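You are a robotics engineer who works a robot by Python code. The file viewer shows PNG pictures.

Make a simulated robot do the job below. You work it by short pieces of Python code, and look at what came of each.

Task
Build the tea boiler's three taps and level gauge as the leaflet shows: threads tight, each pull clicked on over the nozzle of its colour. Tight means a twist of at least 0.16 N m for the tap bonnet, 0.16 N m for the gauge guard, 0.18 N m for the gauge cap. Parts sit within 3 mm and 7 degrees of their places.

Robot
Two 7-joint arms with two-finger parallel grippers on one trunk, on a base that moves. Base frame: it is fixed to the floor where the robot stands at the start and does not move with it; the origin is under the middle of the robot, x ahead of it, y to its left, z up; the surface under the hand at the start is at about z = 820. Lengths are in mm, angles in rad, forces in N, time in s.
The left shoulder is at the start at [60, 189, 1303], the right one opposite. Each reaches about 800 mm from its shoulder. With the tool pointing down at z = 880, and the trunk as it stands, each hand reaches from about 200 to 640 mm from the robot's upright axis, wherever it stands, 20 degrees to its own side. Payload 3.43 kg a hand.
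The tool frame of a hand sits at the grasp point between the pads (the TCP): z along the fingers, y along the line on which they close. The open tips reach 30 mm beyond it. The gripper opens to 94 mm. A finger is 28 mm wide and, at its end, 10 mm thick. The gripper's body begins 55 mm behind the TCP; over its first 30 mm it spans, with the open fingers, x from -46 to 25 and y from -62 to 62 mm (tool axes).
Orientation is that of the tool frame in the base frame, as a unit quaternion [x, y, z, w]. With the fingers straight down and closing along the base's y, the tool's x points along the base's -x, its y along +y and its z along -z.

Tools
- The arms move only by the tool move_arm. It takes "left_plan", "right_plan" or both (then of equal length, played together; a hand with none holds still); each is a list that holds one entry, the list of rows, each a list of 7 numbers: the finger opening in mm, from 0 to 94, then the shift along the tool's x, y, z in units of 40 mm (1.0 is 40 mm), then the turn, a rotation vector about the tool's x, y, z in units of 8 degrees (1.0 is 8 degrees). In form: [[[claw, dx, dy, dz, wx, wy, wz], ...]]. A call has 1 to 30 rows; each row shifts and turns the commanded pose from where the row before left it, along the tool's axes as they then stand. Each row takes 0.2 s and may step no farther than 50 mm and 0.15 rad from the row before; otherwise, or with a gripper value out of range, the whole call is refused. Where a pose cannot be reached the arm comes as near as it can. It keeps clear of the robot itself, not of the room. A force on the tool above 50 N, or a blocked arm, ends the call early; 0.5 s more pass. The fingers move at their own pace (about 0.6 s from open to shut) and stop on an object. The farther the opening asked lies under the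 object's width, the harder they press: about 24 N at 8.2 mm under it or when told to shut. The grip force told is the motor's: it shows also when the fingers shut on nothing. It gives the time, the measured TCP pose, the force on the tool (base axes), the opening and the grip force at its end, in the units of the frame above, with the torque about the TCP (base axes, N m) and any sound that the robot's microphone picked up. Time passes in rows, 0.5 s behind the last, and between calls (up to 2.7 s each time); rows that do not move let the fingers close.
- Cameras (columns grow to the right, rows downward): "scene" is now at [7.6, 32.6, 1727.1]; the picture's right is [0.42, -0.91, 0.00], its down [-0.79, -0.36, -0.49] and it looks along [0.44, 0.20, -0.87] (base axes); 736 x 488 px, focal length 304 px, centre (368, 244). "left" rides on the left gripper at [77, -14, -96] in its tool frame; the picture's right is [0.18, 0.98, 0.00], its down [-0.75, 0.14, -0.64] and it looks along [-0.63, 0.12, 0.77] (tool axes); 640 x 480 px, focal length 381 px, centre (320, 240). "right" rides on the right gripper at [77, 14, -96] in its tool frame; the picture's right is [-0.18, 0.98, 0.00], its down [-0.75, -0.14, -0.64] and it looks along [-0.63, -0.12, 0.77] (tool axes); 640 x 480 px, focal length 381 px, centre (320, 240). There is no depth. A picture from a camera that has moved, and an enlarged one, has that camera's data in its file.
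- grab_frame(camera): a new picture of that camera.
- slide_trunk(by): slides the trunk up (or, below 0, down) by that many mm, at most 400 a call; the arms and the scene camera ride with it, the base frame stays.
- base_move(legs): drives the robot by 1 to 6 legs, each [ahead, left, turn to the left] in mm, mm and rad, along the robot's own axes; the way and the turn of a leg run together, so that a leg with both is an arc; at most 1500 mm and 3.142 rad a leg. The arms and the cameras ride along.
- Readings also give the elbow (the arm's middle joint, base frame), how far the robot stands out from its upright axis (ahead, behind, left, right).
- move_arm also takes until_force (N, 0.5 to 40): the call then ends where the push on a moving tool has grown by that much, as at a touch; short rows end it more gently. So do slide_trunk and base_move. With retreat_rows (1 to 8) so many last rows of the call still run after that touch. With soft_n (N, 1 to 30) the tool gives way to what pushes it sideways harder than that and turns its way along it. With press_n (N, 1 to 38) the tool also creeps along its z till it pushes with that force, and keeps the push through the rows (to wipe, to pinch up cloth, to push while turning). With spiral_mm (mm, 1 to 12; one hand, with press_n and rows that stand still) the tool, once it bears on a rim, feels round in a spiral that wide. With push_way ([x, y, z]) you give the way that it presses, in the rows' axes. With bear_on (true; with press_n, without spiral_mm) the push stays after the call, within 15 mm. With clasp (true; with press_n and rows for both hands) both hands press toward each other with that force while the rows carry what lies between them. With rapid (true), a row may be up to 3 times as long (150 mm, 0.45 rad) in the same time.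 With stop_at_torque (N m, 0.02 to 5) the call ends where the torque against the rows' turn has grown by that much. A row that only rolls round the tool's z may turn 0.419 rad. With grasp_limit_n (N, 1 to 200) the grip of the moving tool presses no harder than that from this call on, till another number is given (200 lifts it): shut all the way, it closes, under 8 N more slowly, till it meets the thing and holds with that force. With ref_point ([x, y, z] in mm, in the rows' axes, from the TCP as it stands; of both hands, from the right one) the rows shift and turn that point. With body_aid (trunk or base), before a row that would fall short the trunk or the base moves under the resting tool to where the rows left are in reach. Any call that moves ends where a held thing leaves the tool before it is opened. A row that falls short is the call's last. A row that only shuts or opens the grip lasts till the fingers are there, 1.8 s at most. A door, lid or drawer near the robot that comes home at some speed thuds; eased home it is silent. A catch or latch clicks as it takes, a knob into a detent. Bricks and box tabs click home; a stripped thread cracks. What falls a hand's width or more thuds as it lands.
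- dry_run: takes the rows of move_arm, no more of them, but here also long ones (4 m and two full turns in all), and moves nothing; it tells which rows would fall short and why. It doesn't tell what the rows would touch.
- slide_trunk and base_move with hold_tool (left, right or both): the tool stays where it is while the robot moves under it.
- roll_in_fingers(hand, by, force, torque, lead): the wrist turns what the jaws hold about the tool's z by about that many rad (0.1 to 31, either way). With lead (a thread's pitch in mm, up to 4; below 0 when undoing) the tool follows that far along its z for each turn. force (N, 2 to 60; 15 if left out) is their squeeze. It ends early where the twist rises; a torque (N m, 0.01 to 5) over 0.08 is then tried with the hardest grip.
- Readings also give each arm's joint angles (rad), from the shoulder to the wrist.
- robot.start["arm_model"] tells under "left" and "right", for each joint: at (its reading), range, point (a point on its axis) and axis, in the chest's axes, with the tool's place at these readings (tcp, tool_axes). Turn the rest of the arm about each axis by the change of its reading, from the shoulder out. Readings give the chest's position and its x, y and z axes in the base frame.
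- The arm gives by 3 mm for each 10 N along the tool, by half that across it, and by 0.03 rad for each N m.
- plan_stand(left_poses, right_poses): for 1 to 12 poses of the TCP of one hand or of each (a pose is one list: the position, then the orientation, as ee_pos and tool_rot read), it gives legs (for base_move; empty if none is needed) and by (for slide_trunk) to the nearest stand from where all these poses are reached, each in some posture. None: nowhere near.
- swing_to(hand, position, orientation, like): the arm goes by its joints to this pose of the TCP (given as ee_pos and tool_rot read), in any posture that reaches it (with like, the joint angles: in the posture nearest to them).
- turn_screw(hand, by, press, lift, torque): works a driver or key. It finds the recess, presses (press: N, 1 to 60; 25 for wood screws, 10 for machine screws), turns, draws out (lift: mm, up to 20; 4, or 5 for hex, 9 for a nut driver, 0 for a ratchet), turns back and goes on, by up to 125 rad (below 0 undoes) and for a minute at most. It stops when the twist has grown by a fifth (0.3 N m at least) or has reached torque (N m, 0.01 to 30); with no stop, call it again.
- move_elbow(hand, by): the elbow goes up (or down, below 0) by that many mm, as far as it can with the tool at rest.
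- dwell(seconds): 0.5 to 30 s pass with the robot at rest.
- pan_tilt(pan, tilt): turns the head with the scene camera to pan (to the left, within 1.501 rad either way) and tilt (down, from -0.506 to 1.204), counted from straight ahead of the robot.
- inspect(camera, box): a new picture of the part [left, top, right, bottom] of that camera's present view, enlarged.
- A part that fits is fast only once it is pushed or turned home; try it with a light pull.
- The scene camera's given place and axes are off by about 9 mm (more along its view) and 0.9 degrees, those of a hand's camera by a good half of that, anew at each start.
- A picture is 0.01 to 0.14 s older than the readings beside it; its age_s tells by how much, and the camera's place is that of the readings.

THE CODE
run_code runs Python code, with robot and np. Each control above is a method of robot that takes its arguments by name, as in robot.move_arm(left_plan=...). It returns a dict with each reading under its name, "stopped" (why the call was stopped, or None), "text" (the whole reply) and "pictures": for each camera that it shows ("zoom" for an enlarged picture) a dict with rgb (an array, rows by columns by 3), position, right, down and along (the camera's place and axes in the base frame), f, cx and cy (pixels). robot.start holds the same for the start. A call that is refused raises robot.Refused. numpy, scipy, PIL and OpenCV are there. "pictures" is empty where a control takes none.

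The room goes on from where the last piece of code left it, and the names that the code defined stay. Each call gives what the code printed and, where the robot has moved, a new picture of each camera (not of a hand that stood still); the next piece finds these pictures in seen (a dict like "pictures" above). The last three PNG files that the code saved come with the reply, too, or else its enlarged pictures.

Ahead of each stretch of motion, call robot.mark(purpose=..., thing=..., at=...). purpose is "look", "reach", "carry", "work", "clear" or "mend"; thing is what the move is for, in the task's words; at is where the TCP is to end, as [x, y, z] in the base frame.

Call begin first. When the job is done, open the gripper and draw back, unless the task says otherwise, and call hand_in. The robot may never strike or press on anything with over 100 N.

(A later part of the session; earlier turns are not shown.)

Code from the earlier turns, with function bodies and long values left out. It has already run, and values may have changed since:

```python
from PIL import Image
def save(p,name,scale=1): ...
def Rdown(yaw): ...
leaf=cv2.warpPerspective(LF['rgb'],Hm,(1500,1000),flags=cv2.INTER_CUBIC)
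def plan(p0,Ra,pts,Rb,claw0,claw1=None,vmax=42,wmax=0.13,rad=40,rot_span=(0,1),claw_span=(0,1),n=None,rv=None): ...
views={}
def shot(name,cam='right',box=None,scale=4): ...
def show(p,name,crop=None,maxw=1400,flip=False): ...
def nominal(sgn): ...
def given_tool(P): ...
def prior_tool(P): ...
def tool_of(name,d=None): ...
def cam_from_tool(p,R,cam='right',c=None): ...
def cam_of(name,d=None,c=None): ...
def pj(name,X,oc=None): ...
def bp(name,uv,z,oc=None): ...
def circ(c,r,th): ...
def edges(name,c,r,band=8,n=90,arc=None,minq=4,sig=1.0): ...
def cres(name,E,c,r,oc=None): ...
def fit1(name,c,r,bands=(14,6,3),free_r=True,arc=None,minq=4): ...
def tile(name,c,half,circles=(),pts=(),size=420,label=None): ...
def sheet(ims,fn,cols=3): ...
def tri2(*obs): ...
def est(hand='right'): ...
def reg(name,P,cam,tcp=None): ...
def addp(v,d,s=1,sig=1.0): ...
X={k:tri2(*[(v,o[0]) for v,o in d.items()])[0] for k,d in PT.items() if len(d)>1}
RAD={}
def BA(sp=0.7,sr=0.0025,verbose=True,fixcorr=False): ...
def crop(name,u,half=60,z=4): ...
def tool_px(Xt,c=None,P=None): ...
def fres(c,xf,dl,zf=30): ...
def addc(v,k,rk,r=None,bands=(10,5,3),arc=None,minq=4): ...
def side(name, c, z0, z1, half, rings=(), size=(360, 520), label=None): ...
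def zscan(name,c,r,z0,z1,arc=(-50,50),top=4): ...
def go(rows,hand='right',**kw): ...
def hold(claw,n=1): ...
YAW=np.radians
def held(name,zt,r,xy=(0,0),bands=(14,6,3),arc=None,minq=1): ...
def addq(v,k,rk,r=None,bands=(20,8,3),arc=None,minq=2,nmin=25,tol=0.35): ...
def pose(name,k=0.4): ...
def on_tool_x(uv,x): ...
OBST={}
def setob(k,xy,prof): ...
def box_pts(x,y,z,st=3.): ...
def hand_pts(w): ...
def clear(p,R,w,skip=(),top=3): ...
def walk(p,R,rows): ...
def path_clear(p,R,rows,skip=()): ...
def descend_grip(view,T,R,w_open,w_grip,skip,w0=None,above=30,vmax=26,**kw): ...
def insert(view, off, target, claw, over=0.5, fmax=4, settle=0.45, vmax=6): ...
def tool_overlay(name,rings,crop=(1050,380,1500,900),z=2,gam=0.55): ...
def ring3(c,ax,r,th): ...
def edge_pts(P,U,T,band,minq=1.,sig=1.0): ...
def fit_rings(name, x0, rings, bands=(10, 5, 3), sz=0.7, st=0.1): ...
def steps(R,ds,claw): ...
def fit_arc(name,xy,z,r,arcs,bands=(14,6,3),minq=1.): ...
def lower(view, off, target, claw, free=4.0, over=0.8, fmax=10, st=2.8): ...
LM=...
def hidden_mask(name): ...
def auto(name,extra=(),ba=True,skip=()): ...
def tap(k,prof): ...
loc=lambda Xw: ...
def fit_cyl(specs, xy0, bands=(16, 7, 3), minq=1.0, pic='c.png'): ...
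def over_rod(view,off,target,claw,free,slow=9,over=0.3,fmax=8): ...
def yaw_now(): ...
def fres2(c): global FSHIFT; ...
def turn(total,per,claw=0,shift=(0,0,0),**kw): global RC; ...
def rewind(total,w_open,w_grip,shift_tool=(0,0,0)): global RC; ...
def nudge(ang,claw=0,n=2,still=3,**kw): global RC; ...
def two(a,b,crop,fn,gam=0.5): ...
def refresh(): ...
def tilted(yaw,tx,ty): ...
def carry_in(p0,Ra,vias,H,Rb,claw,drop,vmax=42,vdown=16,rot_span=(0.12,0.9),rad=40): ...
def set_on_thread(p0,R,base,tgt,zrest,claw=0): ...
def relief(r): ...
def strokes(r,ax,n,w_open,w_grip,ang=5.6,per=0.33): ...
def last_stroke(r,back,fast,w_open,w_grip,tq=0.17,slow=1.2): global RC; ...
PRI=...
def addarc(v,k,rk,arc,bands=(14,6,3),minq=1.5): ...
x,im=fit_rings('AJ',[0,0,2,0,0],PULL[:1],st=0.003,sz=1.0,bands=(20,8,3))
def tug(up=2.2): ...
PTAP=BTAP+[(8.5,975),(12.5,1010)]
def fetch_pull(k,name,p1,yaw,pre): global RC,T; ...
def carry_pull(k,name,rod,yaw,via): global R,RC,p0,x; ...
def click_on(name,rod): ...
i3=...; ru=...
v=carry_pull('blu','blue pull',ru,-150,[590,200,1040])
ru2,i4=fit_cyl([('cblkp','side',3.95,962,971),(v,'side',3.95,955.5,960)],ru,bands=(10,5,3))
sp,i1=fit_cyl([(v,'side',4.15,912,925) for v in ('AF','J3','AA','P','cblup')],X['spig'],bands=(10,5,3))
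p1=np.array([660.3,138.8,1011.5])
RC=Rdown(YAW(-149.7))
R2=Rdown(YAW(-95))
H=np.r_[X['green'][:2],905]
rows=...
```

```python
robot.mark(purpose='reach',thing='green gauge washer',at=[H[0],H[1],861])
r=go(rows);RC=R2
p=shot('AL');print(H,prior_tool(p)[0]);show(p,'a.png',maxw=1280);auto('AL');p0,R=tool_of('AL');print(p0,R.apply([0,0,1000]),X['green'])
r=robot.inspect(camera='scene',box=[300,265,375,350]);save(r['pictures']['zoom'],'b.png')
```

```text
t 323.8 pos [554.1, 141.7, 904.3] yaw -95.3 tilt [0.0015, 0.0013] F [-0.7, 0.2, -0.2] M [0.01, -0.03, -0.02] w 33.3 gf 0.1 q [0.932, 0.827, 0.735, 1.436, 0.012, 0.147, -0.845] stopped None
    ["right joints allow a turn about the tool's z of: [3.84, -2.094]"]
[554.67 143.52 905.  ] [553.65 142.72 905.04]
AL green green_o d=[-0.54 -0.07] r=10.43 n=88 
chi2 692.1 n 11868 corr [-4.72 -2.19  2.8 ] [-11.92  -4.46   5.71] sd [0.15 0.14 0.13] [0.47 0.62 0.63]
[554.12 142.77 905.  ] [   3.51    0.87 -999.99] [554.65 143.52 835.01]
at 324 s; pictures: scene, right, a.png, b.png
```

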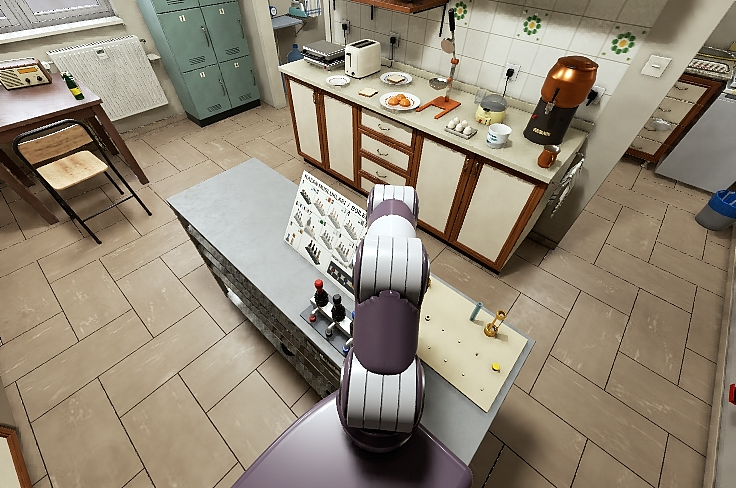

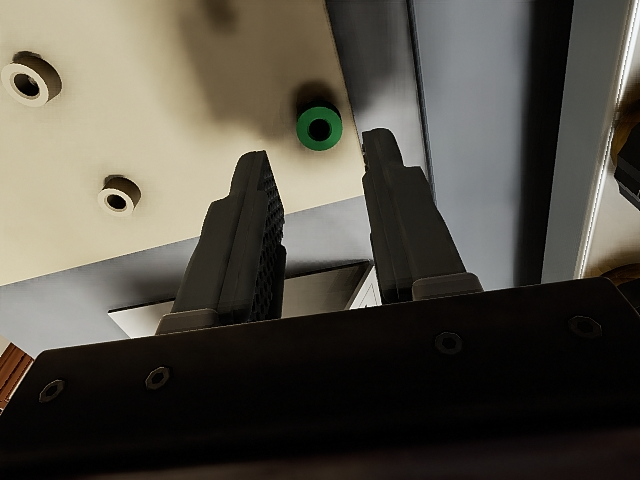

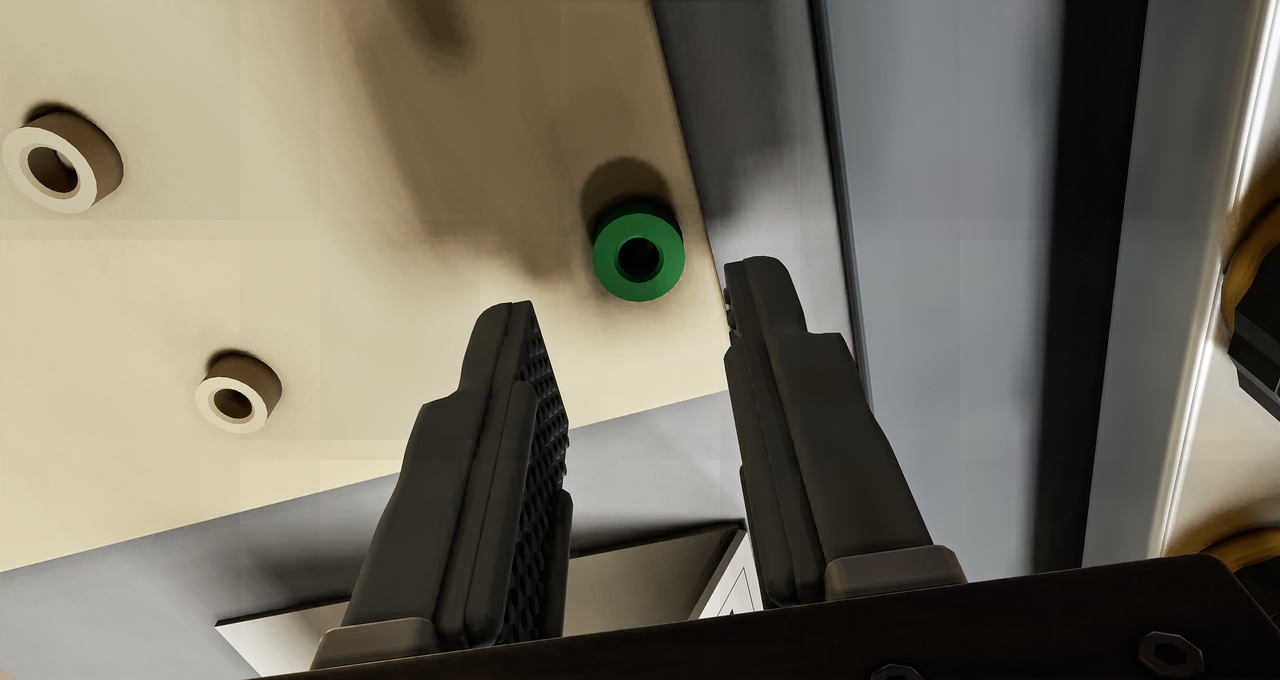

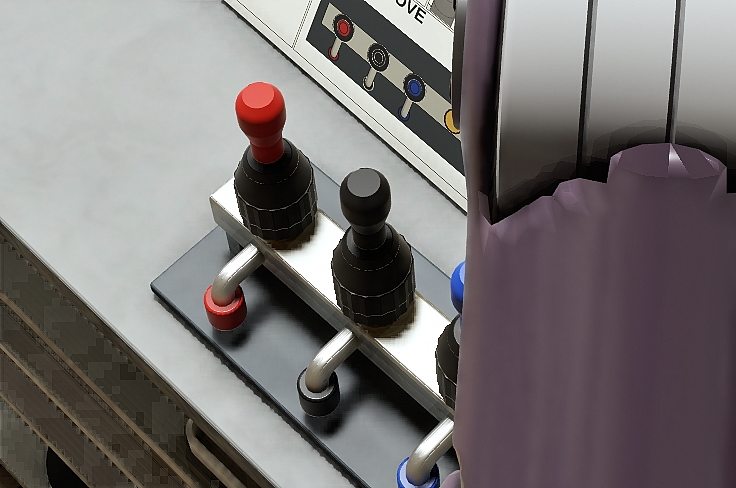

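```python
RC=tilted(YAW(-95.3),0.0015,0.0005);R2=Rdown(YAW(-95.3))
T=np.r_[X['green'][:2],860.3]
r=descend_grip('AL',T,R2,32,14,('green',),w0=33,above=30,vmax=16);RC=R2
assert 17.5<r['right_grip_width']<22
OBST.pop('green');LM.pop('green');zg=r['right_ee_pos'][2]
H=np.r_[sp,968]
rows=plan(T,RC,[[T[0],T[1]+5,930],[580,205,985],[H[0]-4,H[1],985],H],RC,14,rad=28,vmax=34)
print(len(rows),path_clear(T,RC,rows),robot.dry_run(right_plan=[rows])['text'])
robot.mark(purpose='carry',thing='green gauge washer',at=[H[0],H[1],938.5])
r=go(rows)
p=shot('AM');print(H,prior_tool(p)[0]);show(p,'a.png',maxw=1280)
a,b,im=held('AM',25.3,10.43);sheet([im],'b.png',1)
```

```text
clearance [((17.1, 'body', 'sblu'), 4), ((18.3, 'body', 'sblu'), 3)]
t 325.9 pos [553.9, 144.8, 860.3] yaw -95.4 tilt [0.0015, 0.0013] F [-0.1, 0.1, -0.8] M [0.05, 0.0, -0.01] w 19.2 gf 14.6 q [0.935, 0.977, 0.733, 1.325, 0.009, 0.105, -0.845] stopped None
    ["right joints allow a turn about the tool's z of: [3.84, -4.887]"]
9 [((8.5, 'fing', 'spig'), 8), ((15.5, 'fing', 'spig'), 7)] every row is in reach
t 328.2 pos [660.5, 220.8, 966.7] yaw -95.4 tilt [0.0015, 0.0013] F [-0.1, 0.1, -0.1] M [0.01, 0.0, 0.02] w 19.2 gf 14.8 q [0.92, 0.323, 1.038, 1.894, -0.009, -0.113, -0.812] stopped None
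    ["right joints allow a turn about the tool's z of: [6.283, -5.061]"]
[660.89 219.19 968.  ] [660.72 219.75 967.23]
held [-1.36 -0.19 25.3 ] r 10.48 n 59 by size [-0.99 -0.13 24.72]
at 328 s; pictures: scene, right, a.png, b.png
```

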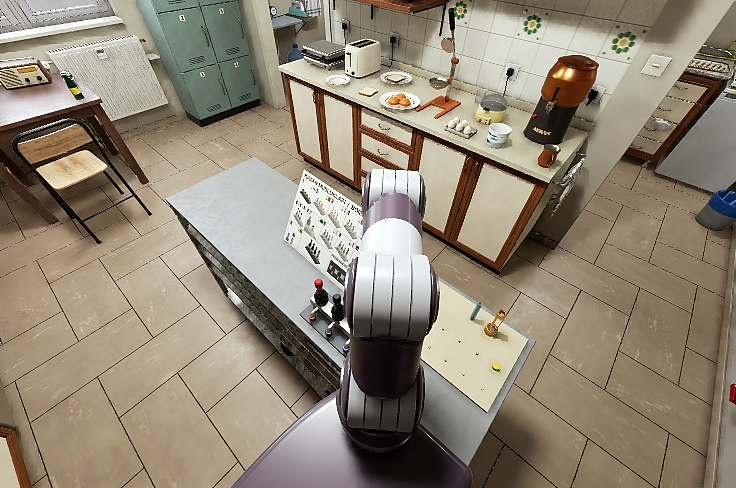

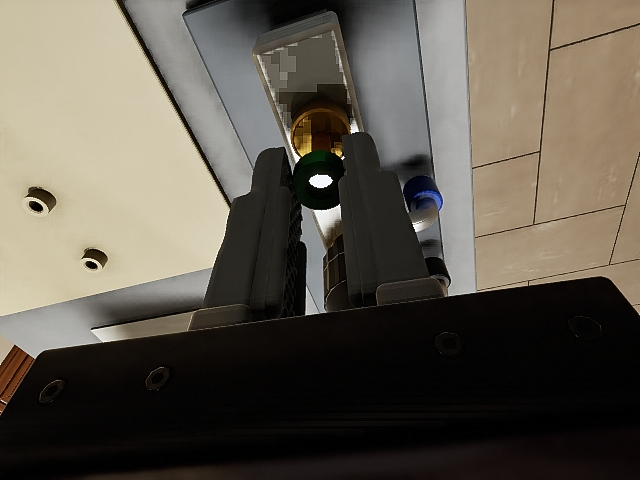

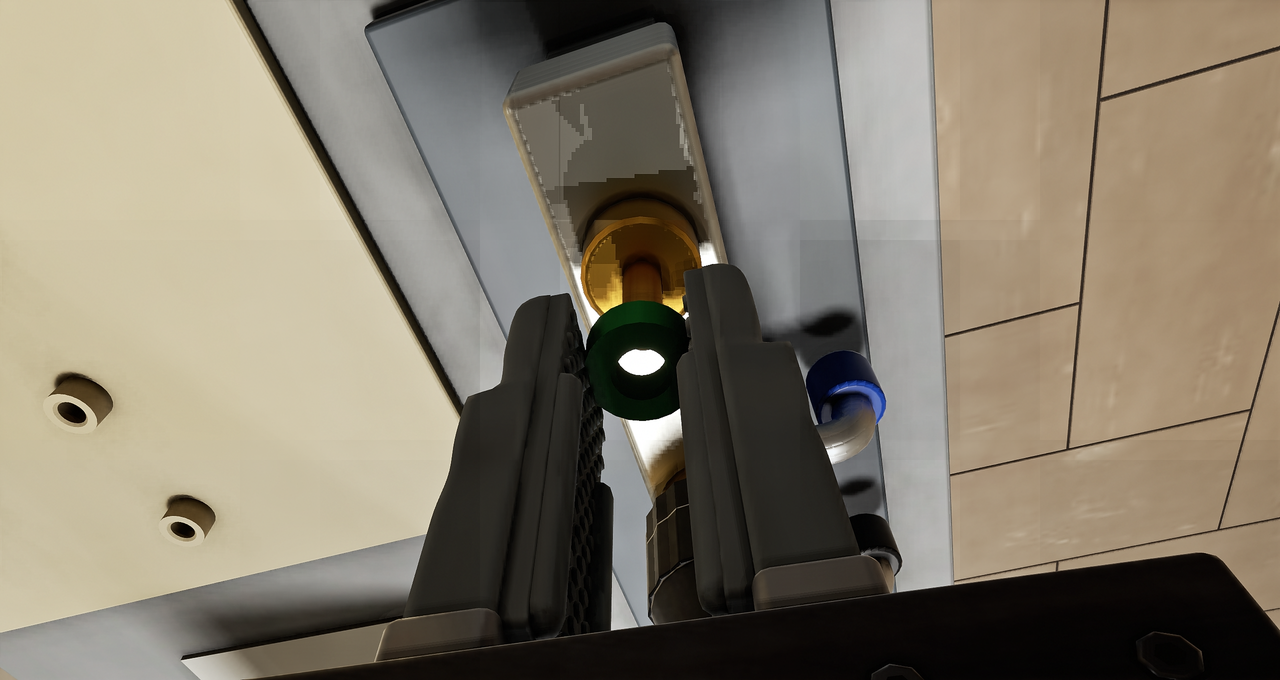

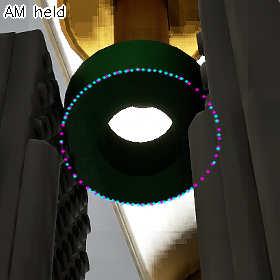

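```python
for i in '123': X['hold'+i]=np.r_[X['stem'+i][:2],839.]
PRI+=[('z','hold1','hold2',.1),('z','hold1','hold3',.1)]
X['gb']=np.r_[sp,905.];PRI[:]=[q for q in PRI if q[1]!='gb'];PRI+=[('xy','gb',sp.copy(),0.15),('z','gb',905.,0.25)]
ims=[addq('AL','hold2','hold_o',8.4,bands=(12,5,3))];RAD['hold_o']=fit1('AL',X['hold2'],8.4)[1]
for v,k in [('AL','hold3'),('cblkp','hold2'),('cblkp','hold3'),('Z','hold1'),('AD','hold1'),('AM','hold2'),('AM','hold3')]: ims.append(addq(v,k,'hold_o',bands=(10,5,3),tol=0.3))
RAD['boss_t']=11.95
for v in ('cblup','AF','J3','AM'): ims.append(addq(v,'gb','boss_t',bands=(6,4,2),tol=0.3))
BA();sheet(ims,'b.png',4)
x,im=fit_rings('AM',[-1.2,-0.15,25,0,0],[(0,10.43,[(-45,55),(140,235)]),(8,10.43,[(-45,50)])],st=0.05,sz=0.6,bands=(8,5,3));sheet([im],'c.png',1)
p0,R=tool_of('AM');print(p0,'washer foot',p0+R.apply(x[:3]+8*np.r_[x[3:],1]),X['gb'],RAD['boss_t'])
s2,i1=fit_cyl([('AM','side',4.1,908,916),('AM','arc',4.1,905,-60,60)],sp,bands=(8,5,3))
```

```text
AL hold2 hold_o d=[0.84 0.05] r=8.50 n=81 
AL hold3 hold_o d=[0.35 0.34] r=8.50 n=90 
cblkp hold2 hold_o d=[ 0.9  -0.29] r=8.51 n=85 
cblkp hold3 hold_o d=[ 0.54 -0.15] r=8.52 n=90 
Z hold1 hold_o d=[-0.28  0.75] r=8.51 n=90 
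AD hold1 hold_o d=[-1.29 -0.03] r=8.51 n=83 
AM hold2 hold_o d=[2.06 0.72] r=8.49 n=90 
AM hold3 hold_o d=[1.54 1.07] r=8.49 n=90 
cblup gb boss_t d=[-0.09 -0.03] r=12.40 n=78 DROPPED
AF gb boss_t d=[-0.05 -0.15] r=12.37 n=59 DROPPED
J3 gb boss_t d=[-0.03  0.08] r=12.45 n=61 DROPPED
AM gb boss_t d=[0.43 0.11] r=12.36 n=54 DROPPED
chi2 705.5 n 12585 corr [-4.75 -2.2   2.79] [-11.94  -4.26   5.65] sd [0.15 0.14 0.13] [0.46 0.59 0.62]
top [-0.9  -0.08 24.56] lean deg [0.16 0.12] n 87 med res 0.05
[660.48 219.78 967.65] washer foot [660.35 218.93 935.08] [660.89 219.19 905.  ] 11.95
cyl [660.8  218.63] n 50 med 0.84
at 328 s; pictures: b.png, c.png
```

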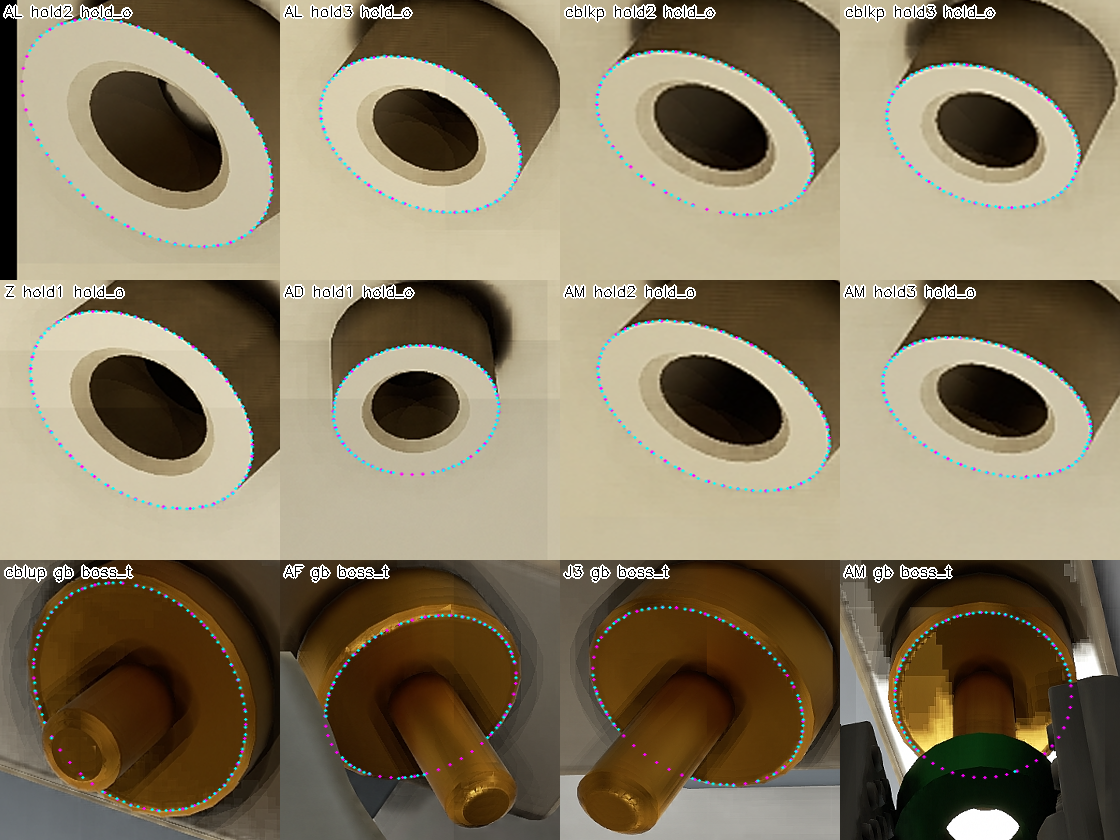

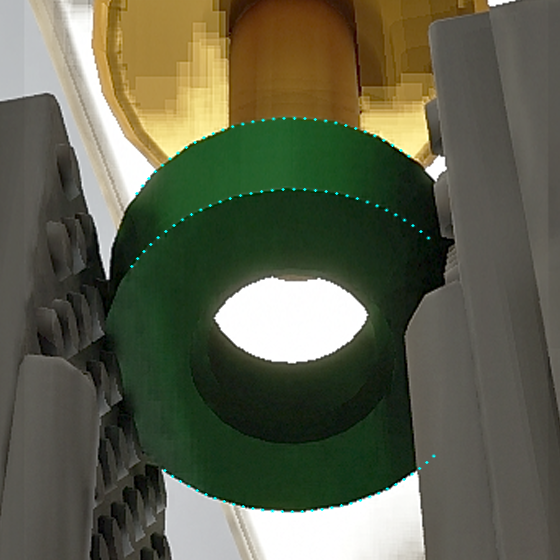

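```python
RAD['boss_t']=12.4
for v in ('cblup','AF','J3','AM'): addq(v,'gb','boss_t',bands=(6,4,2),tol=0.3)
BA();p0,R=tool_of('AM');foot=x[:3]+8*np.r_[x[3:],1];print(p0,'washer foot',p0+R.apply(foot),X['gb'])
r,T=over_rod('AM',foot,X['gb'],14,free=1.5,slow=10,over=0.3,fmax=7)
p=shot('AN');show(p,'a.png',crop=(900,300,1700,900))
```

```text
cblup gb boss_t d=[-0.09 -0.02] r=12.40 n=77 
AF gb boss_t d=[-0.07 -0.16] r=12.37 n=59 
J3 gb boss_t d=[-0.02  0.08] r=12.44 n=61 
AM gb boss_t d=[ 0.08 -0.02] r=12.39 n=54 
chi2 719.5 n 12836 corr [-4.74 -2.21  2.79] [-12.03  -4.29   5.68] sd [0.14 0.14 0.12] [0.46 0.59 0.6 ]
[660.39 219.89 967.73] washer foot [660.27 219.03 935.16] [660.88 219.2  904.98]
t 330.6 pos [661.1, 219.7, 936.9] yaw -95.4 tilt [0.0, 0.0] F [-0.2, 0.1, 0.2] M [0.04, 0.02, -0.03] w 19.2 gf 14.2 q [0.92, 0.433, 1.077, 1.801, -0.005, -0.171, -0.815] stopped None
    ["right joints allow a turn about the tool's z of: [6.283, -2.094]"]
shift [  0.62   0.17 -30.49] aim [661.01 220.06 937.24] short by -0.3
at 331 s; pictures: scene, right, a.png
```

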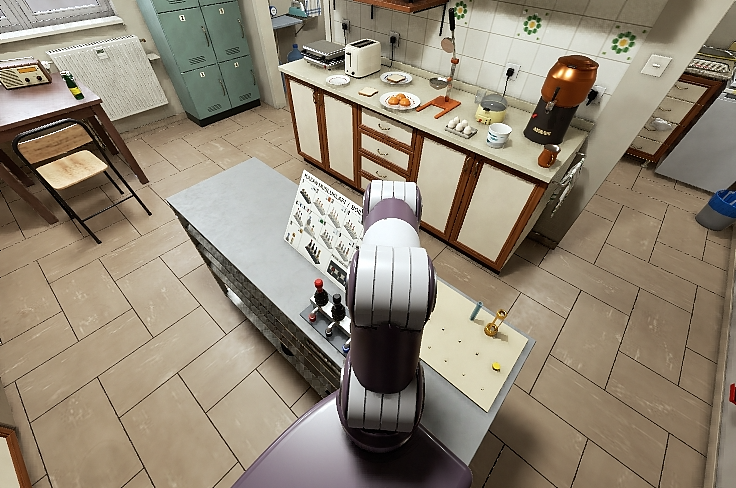

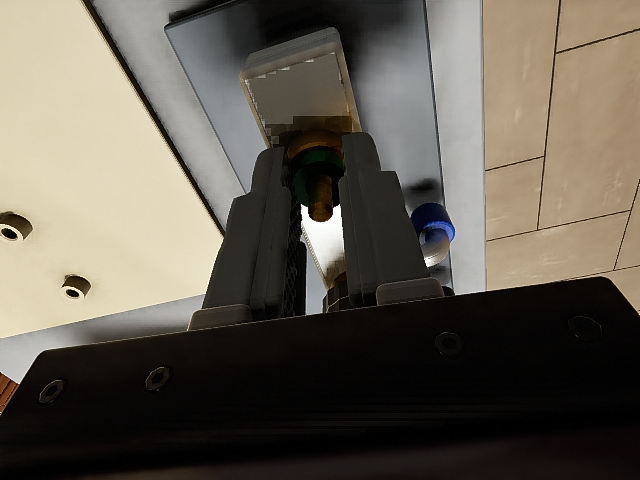

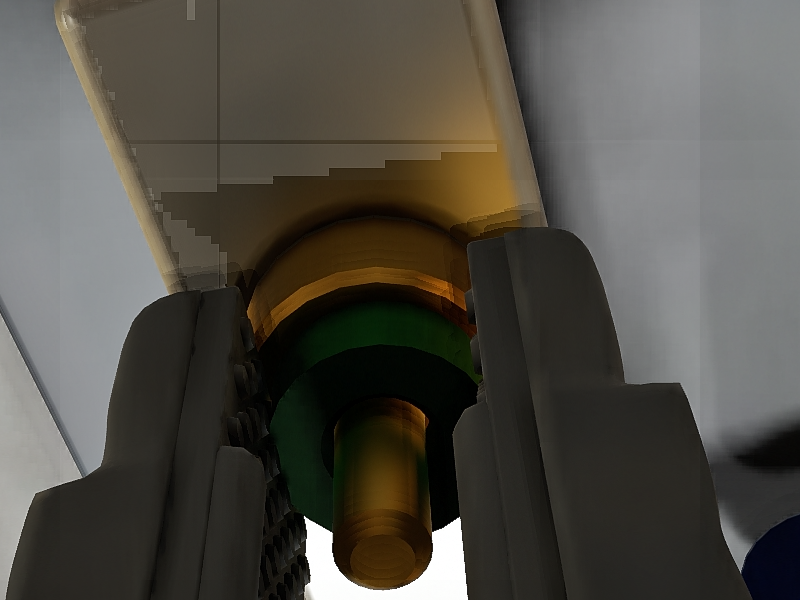

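```python
import inspect as _i
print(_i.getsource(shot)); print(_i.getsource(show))
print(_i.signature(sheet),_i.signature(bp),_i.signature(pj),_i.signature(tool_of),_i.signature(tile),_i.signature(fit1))
# which views see which parts
for k in ['tube','guard','yel','cap']:
    out=[]
    for v in views:
        try:
            o,C=cam_of(v);H_,W_=views[v]['rgb'].shape[:2]
            if (X[k]-o)@C[:,2]<30: continue
            u=pj(v,X[k][None])[0]
            if 30<u[0]<W_-30 and 30<u[1]<H_-30: out.append((v,round(float(views[v]['f']/np.linalg.norm(X[k]-o)),1),np.round(o).astype(int).tolist()))
        except Exception as e: pass
    print(k,out)
import os
print([f for f in os.listdir('.') if f.endswith('png')], os.getcwd())
```

```text
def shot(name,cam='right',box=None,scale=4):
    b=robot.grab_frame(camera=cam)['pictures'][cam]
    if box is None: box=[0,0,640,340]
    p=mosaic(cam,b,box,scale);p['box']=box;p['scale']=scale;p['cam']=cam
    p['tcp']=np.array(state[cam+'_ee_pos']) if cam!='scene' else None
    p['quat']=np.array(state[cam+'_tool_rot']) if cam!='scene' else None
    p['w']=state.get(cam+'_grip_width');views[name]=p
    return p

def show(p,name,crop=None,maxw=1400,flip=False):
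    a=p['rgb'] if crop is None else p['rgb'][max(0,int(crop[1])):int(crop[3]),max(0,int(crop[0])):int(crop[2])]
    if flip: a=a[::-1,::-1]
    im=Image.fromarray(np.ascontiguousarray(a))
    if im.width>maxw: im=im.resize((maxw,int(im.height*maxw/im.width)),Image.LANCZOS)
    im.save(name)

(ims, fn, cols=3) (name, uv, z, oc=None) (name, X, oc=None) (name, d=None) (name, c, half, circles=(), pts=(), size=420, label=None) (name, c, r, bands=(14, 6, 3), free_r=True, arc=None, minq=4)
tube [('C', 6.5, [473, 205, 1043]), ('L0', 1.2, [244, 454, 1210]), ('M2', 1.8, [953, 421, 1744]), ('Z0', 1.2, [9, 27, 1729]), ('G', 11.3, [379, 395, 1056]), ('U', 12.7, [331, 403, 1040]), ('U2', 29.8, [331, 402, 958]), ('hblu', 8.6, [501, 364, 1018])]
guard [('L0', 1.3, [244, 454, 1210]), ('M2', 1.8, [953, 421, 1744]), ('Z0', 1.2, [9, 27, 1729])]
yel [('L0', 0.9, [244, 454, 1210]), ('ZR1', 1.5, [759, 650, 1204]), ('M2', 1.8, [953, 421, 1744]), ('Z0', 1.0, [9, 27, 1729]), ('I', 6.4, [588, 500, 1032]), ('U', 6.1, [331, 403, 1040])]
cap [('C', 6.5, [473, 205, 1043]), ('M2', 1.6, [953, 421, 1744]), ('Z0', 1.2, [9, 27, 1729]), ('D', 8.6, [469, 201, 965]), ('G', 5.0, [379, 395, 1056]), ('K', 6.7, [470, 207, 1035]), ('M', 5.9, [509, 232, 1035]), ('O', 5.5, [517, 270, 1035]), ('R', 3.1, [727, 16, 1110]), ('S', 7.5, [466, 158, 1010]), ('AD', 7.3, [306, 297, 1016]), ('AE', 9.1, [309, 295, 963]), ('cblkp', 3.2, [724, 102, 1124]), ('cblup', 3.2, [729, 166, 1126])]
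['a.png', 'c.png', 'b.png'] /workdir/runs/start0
at 331 s; pictures: none, as the robot has not moved
```

```python
for v in ['A','B','R0','L0','ZR1','M2','Z0']:
    print(v,views[v]['rgb'].shape,views[v].get('cam'),np.round(cam_of(v)[0]))
show(views['M2'],'a.png',maxw=1400)
show(views['C'],'b.png',maxw=1400)
show(views['G'],'c.png',maxw=1400)
```

```text
A (1360, 2560, 3) right [ 903.  113. 1169.]
B (1360, 2560, 3) right [ 761.  103. 1124.]
R0 (480, 640, 3) right [ 278.   42. 1203.]
L0 (480, 640, 3) left [ 244.  454. 1210.]
ZR1 (480, 640, 3) right [ 759.  650. 1204.]
M2 (960, 1050, 3) scene [ 953.  421. 1744.]
Z0 (488, 736, 3) scene [   9.   27. 1729.]
at 331 s; pictures: a.png, b.png, c.png
```

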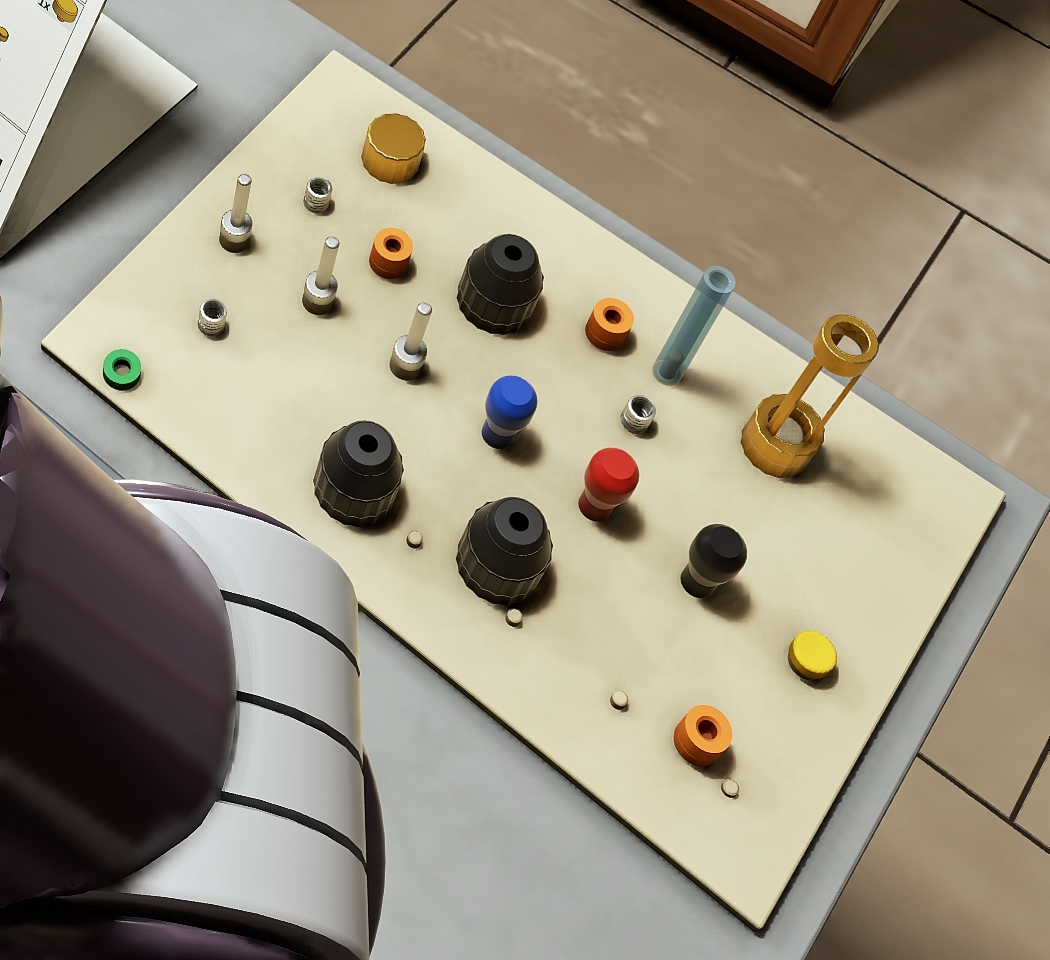

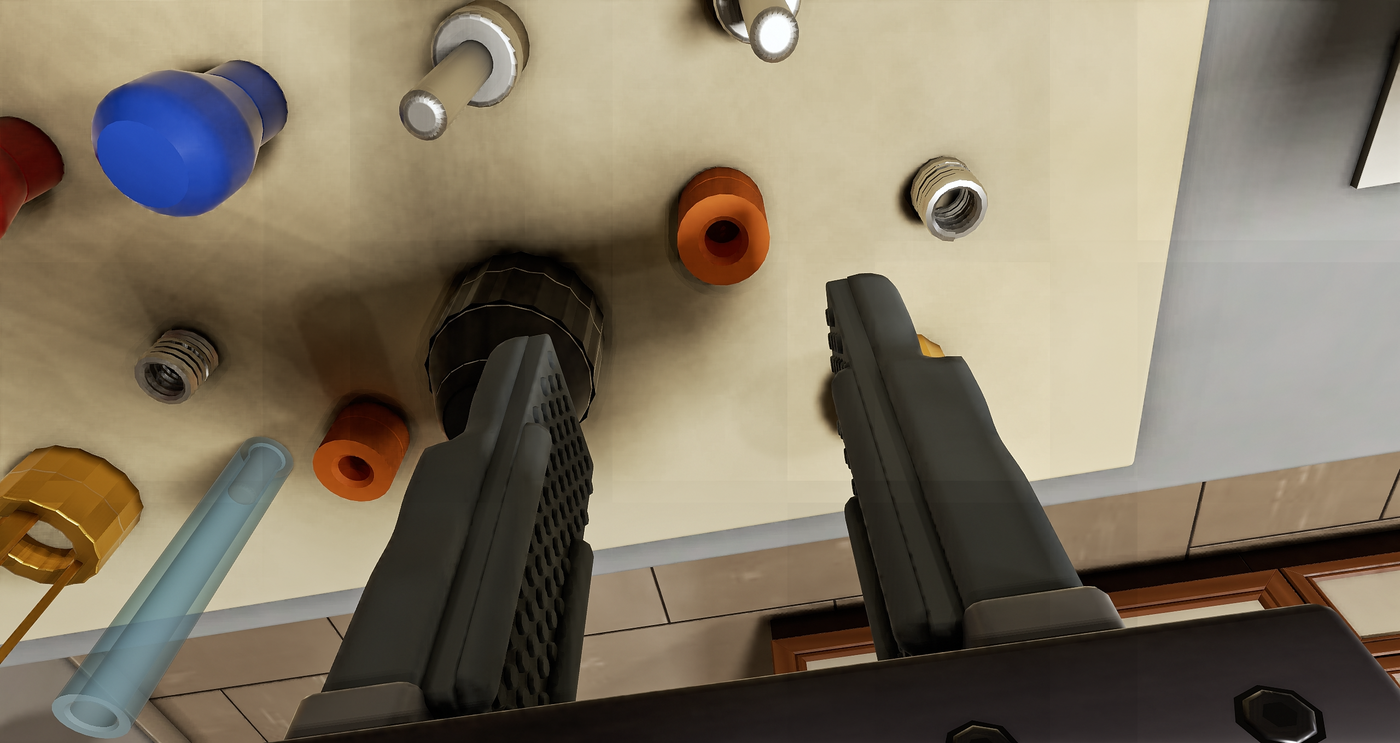

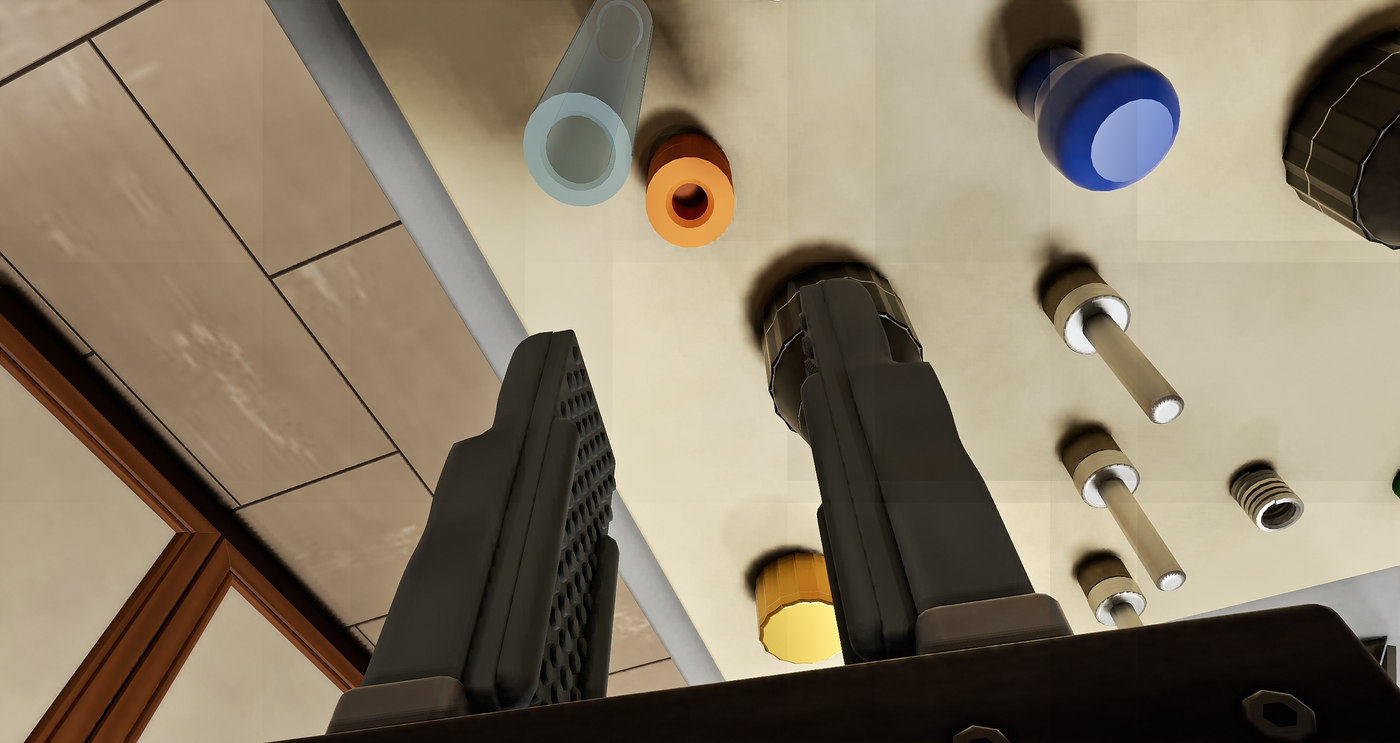

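```python
show(views['A'],'a.png',maxw=1400,flip=True)
show(views['B'],'b.png',maxw=1400,flip=True)
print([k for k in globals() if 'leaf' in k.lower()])
```

```text
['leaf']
at 331 s; pictures: a.png, b.png
```

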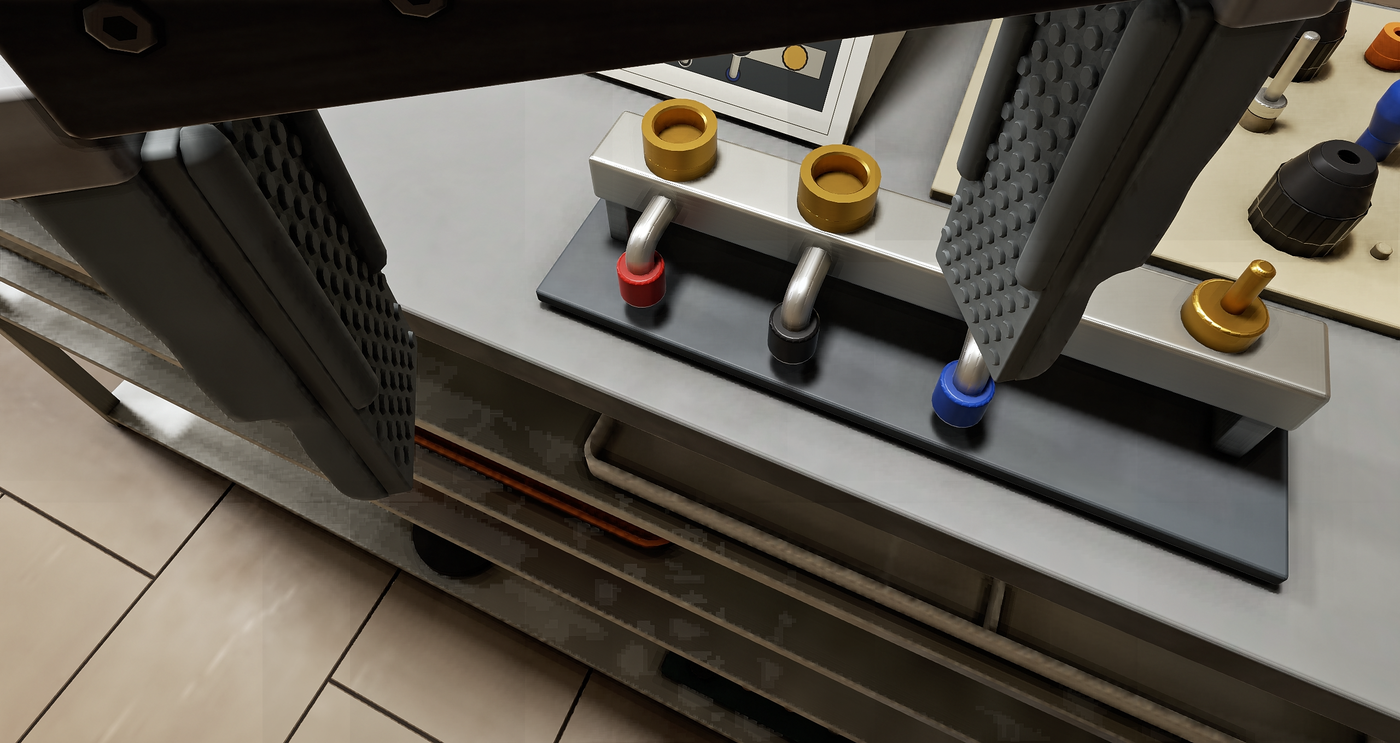

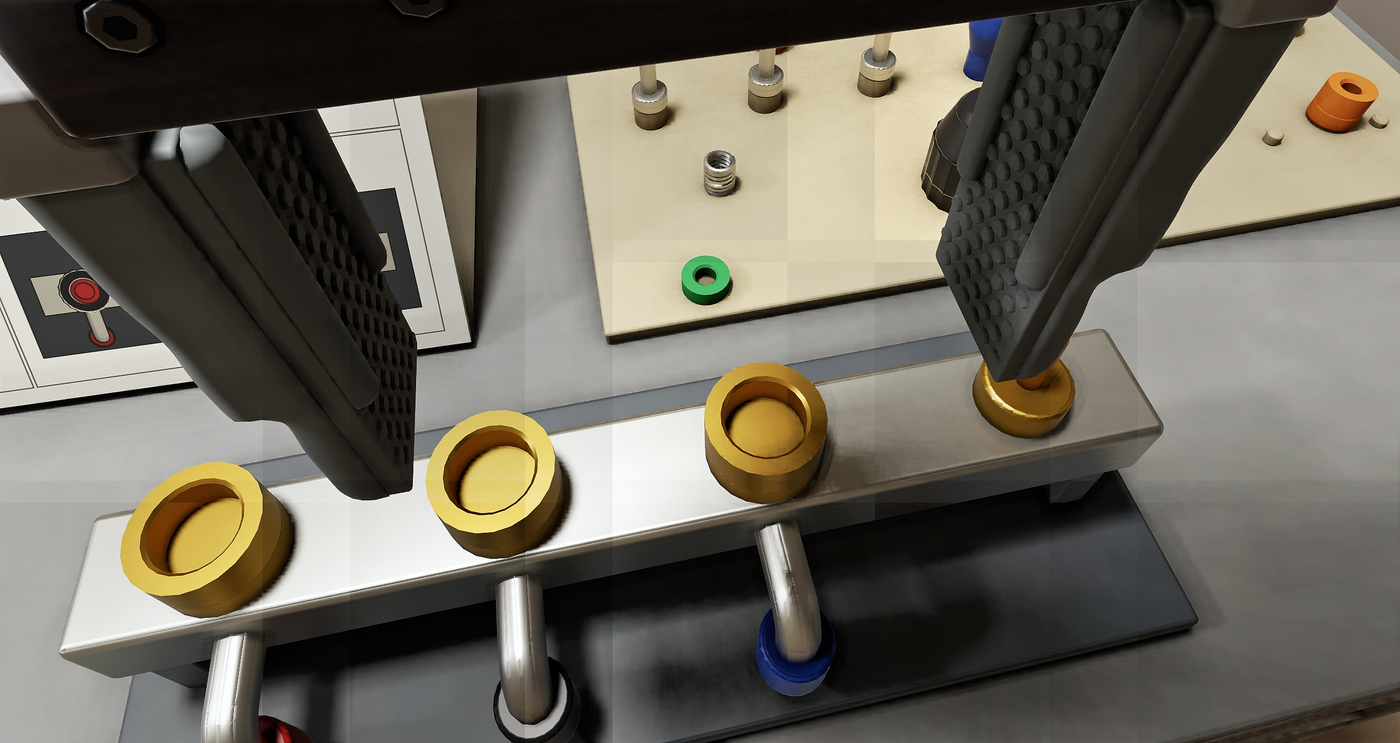

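```python
print(type(leaf), leaf.keys() if isinstance(leaf,dict) else getattr(leaf,'shape',None))
if isinstance(leaf,dict):
    print(leaf['rgb'].shape); show(leaf,'a.png',maxw=1500)
p=robot.inspect(camera='scene',box=[340,150,480,290])
```

```text
<class 'numpy.ndarray'> (1000, 1500, 3)
at 331 s; pictures: 1198_zoom.png
```

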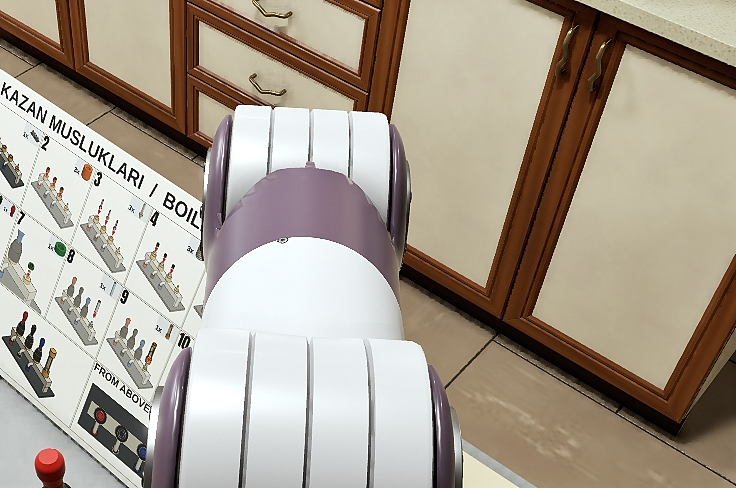

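```python
Image.fromarray(leaf).save('a.png')
```

```text
at 331 s; pictures: a.png
```

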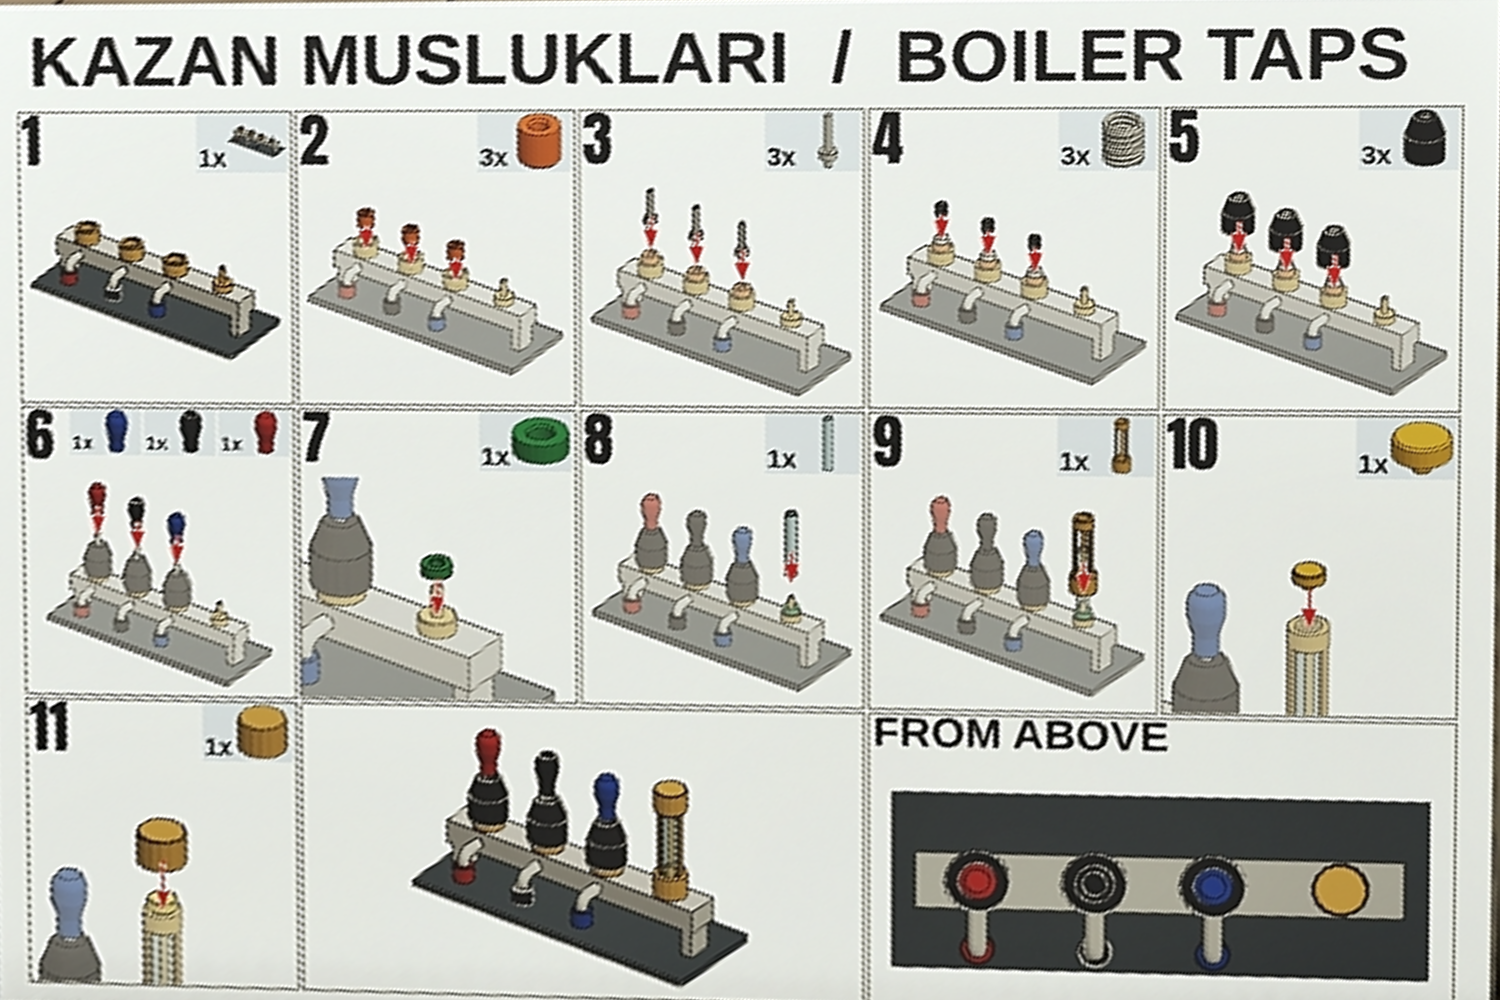

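```python
for k in ['stem1','stem2','stem3']: pass
setob('spig',X['gb'],[(13.4,905),(11,913),(4.2,930)])
p0=np.array([661.0,220.1,937.2])
Rt=Rdown(np.radians(-160))
H=np.r_[X['tube'][:2],972.]
rows=hold(32)+plan(p0,RC,[[661,220.1,1000],[520,285,1000],H],Rt,32,36,rad=28,rot_span=(0.2,0.95),claw_span=(0.2,0.8))
print(len(rows),path_clear(p0,RC,rows))
for q,S,w in walk(p0,RC,rows): print(np.round(q,1),clear(q,S,w,top=1))
print(robot.dry_run(right_plan=[rows])['text'])
P=views['AN']
for nm,pt in [('guard top',X['guard']),('guard base',[350.3,431.7,830]),('tube top',X['tube']),('tube base',[350.3,366.5,828]),('yel',X['yel'])]:
    print(nm,tool_px(Rt.inv().apply(np.array(pt)-H)[None],P=P)/4)
```

```text
15 [((3.4, 'fing', 'spig'), 0), ((5.6, 'fing', 'spig'), 1)]
[661.  220.1 937.2] [(3.4, 'fing', 'spig')]
[661.  220.1 945.5] [(5.6, 'fing', 'spig')]
[661.  220.1 970.3] [(15.7, 'fing', 'spig')]
[648.  226.1 997.7] [(37.7, 'fing', 'spig')]
[ 618.1  239.8 1000. ] [(42.6, 'fing', 'spig')]
[ 588.   253.7 1000. ] [(62.9, 'fing', 'spig')]
[ 557.9  267.6 1000. ] [(89.0, 'body', 'sblu')]
[527.8 281.5 999.5] [(121.0, 'fing', 'spig')]
[498.  295.6 996.4] [(131.8, 'fing', 'tube')]
[468.5 309.8 991.5] [(98.1, 'fing', 'tube')]
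[438.9 324.  986.6] [(65.6, 'fing', 'tube')]
[409.4 338.2 981.7] [(35.9, 'fing', 'tube')]
[379.8 352.4 976.9] [(19.4, 'fing', 'tube')]
[357.7 363.  973.2] [(16.3, 'fing', 'tube')]
[350.3 366.6 972. ] [(17.6, 'fing', 'tube')]
every row is in reach
guard top [[135.19 155.96]]
guard base [[206.35  61.54]]
tube top [[319.83 157.49]]
tube base [[317.86  78.67]]
yel [[  17.58 -224.94]]
at 331 s; pictures: scene
```

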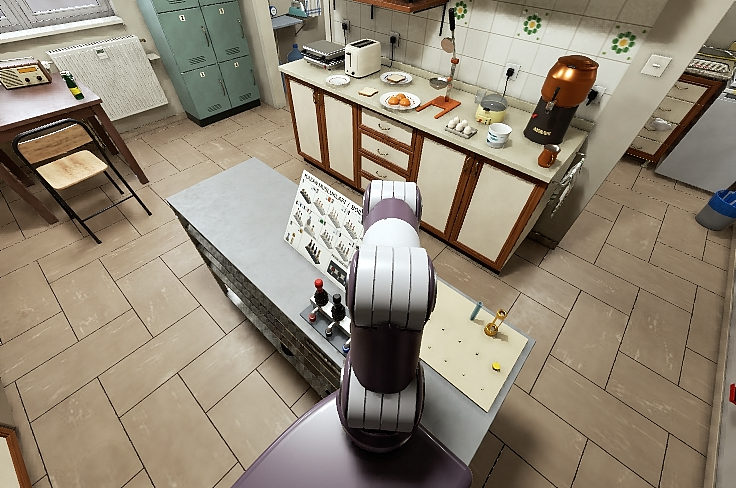

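```python
p1=np.array([661,220.1,975.])
robot.mark(purpose='clear',thing='green washer',at=p1.tolist())
r=go(hold(32)+plan(p0,RC,[p1],RC,32,vmax=26))
rows=plan(p1,RC,[[610,244,1000],[480,305,995],H],Rt,32,36,rad=40,rot_span=(0.1,0.95),claw_span=(0.2,0.8))
print(path_clear(p1,RC,rows))
robot.mark(purpose='reach',thing='glass tube',at=[350.3,366.6,922])
r=go(rows);RC=Rt
shot('AO');show(views['AO'],'a.png',maxw=1280)
```

```text
t 331.9 pos [662.2, 222.4, 975.4] yaw -95.4 tilt [-0.0015, -0.0013] F [0.0, -0.7, 0.5] M [-0.02, 0.0, 0.03] w 31.8 gf 0.0 q [0.916, 0.295, 1.028, 1.922, 0.002, -0.105, -0.819] stopped None
    ["right joints allow a turn about the tool's z of: [6.283, -5.061]"]
[((16.4, 'fing', 'tube'), 11), ((17.6, 'fing', 'tube'), 12)]
t 335.7 pos [349.4, 366.8, 972.4] yaw -160.0 tilt [-0.0016, -0.0023] F [-0.1, -0.3, -1.3] M [-0.04, -0.01, -0.01] w 35.9 gf 0.0 q [1.606, 1.005, 0.424, 1.1, 0.005, 0.609, -0.382] stopped None
    ["right joints allow a turn about the tool's z of: [3.316, -2.618]"]
at 336 s; pictures: scene, right, a.png
```

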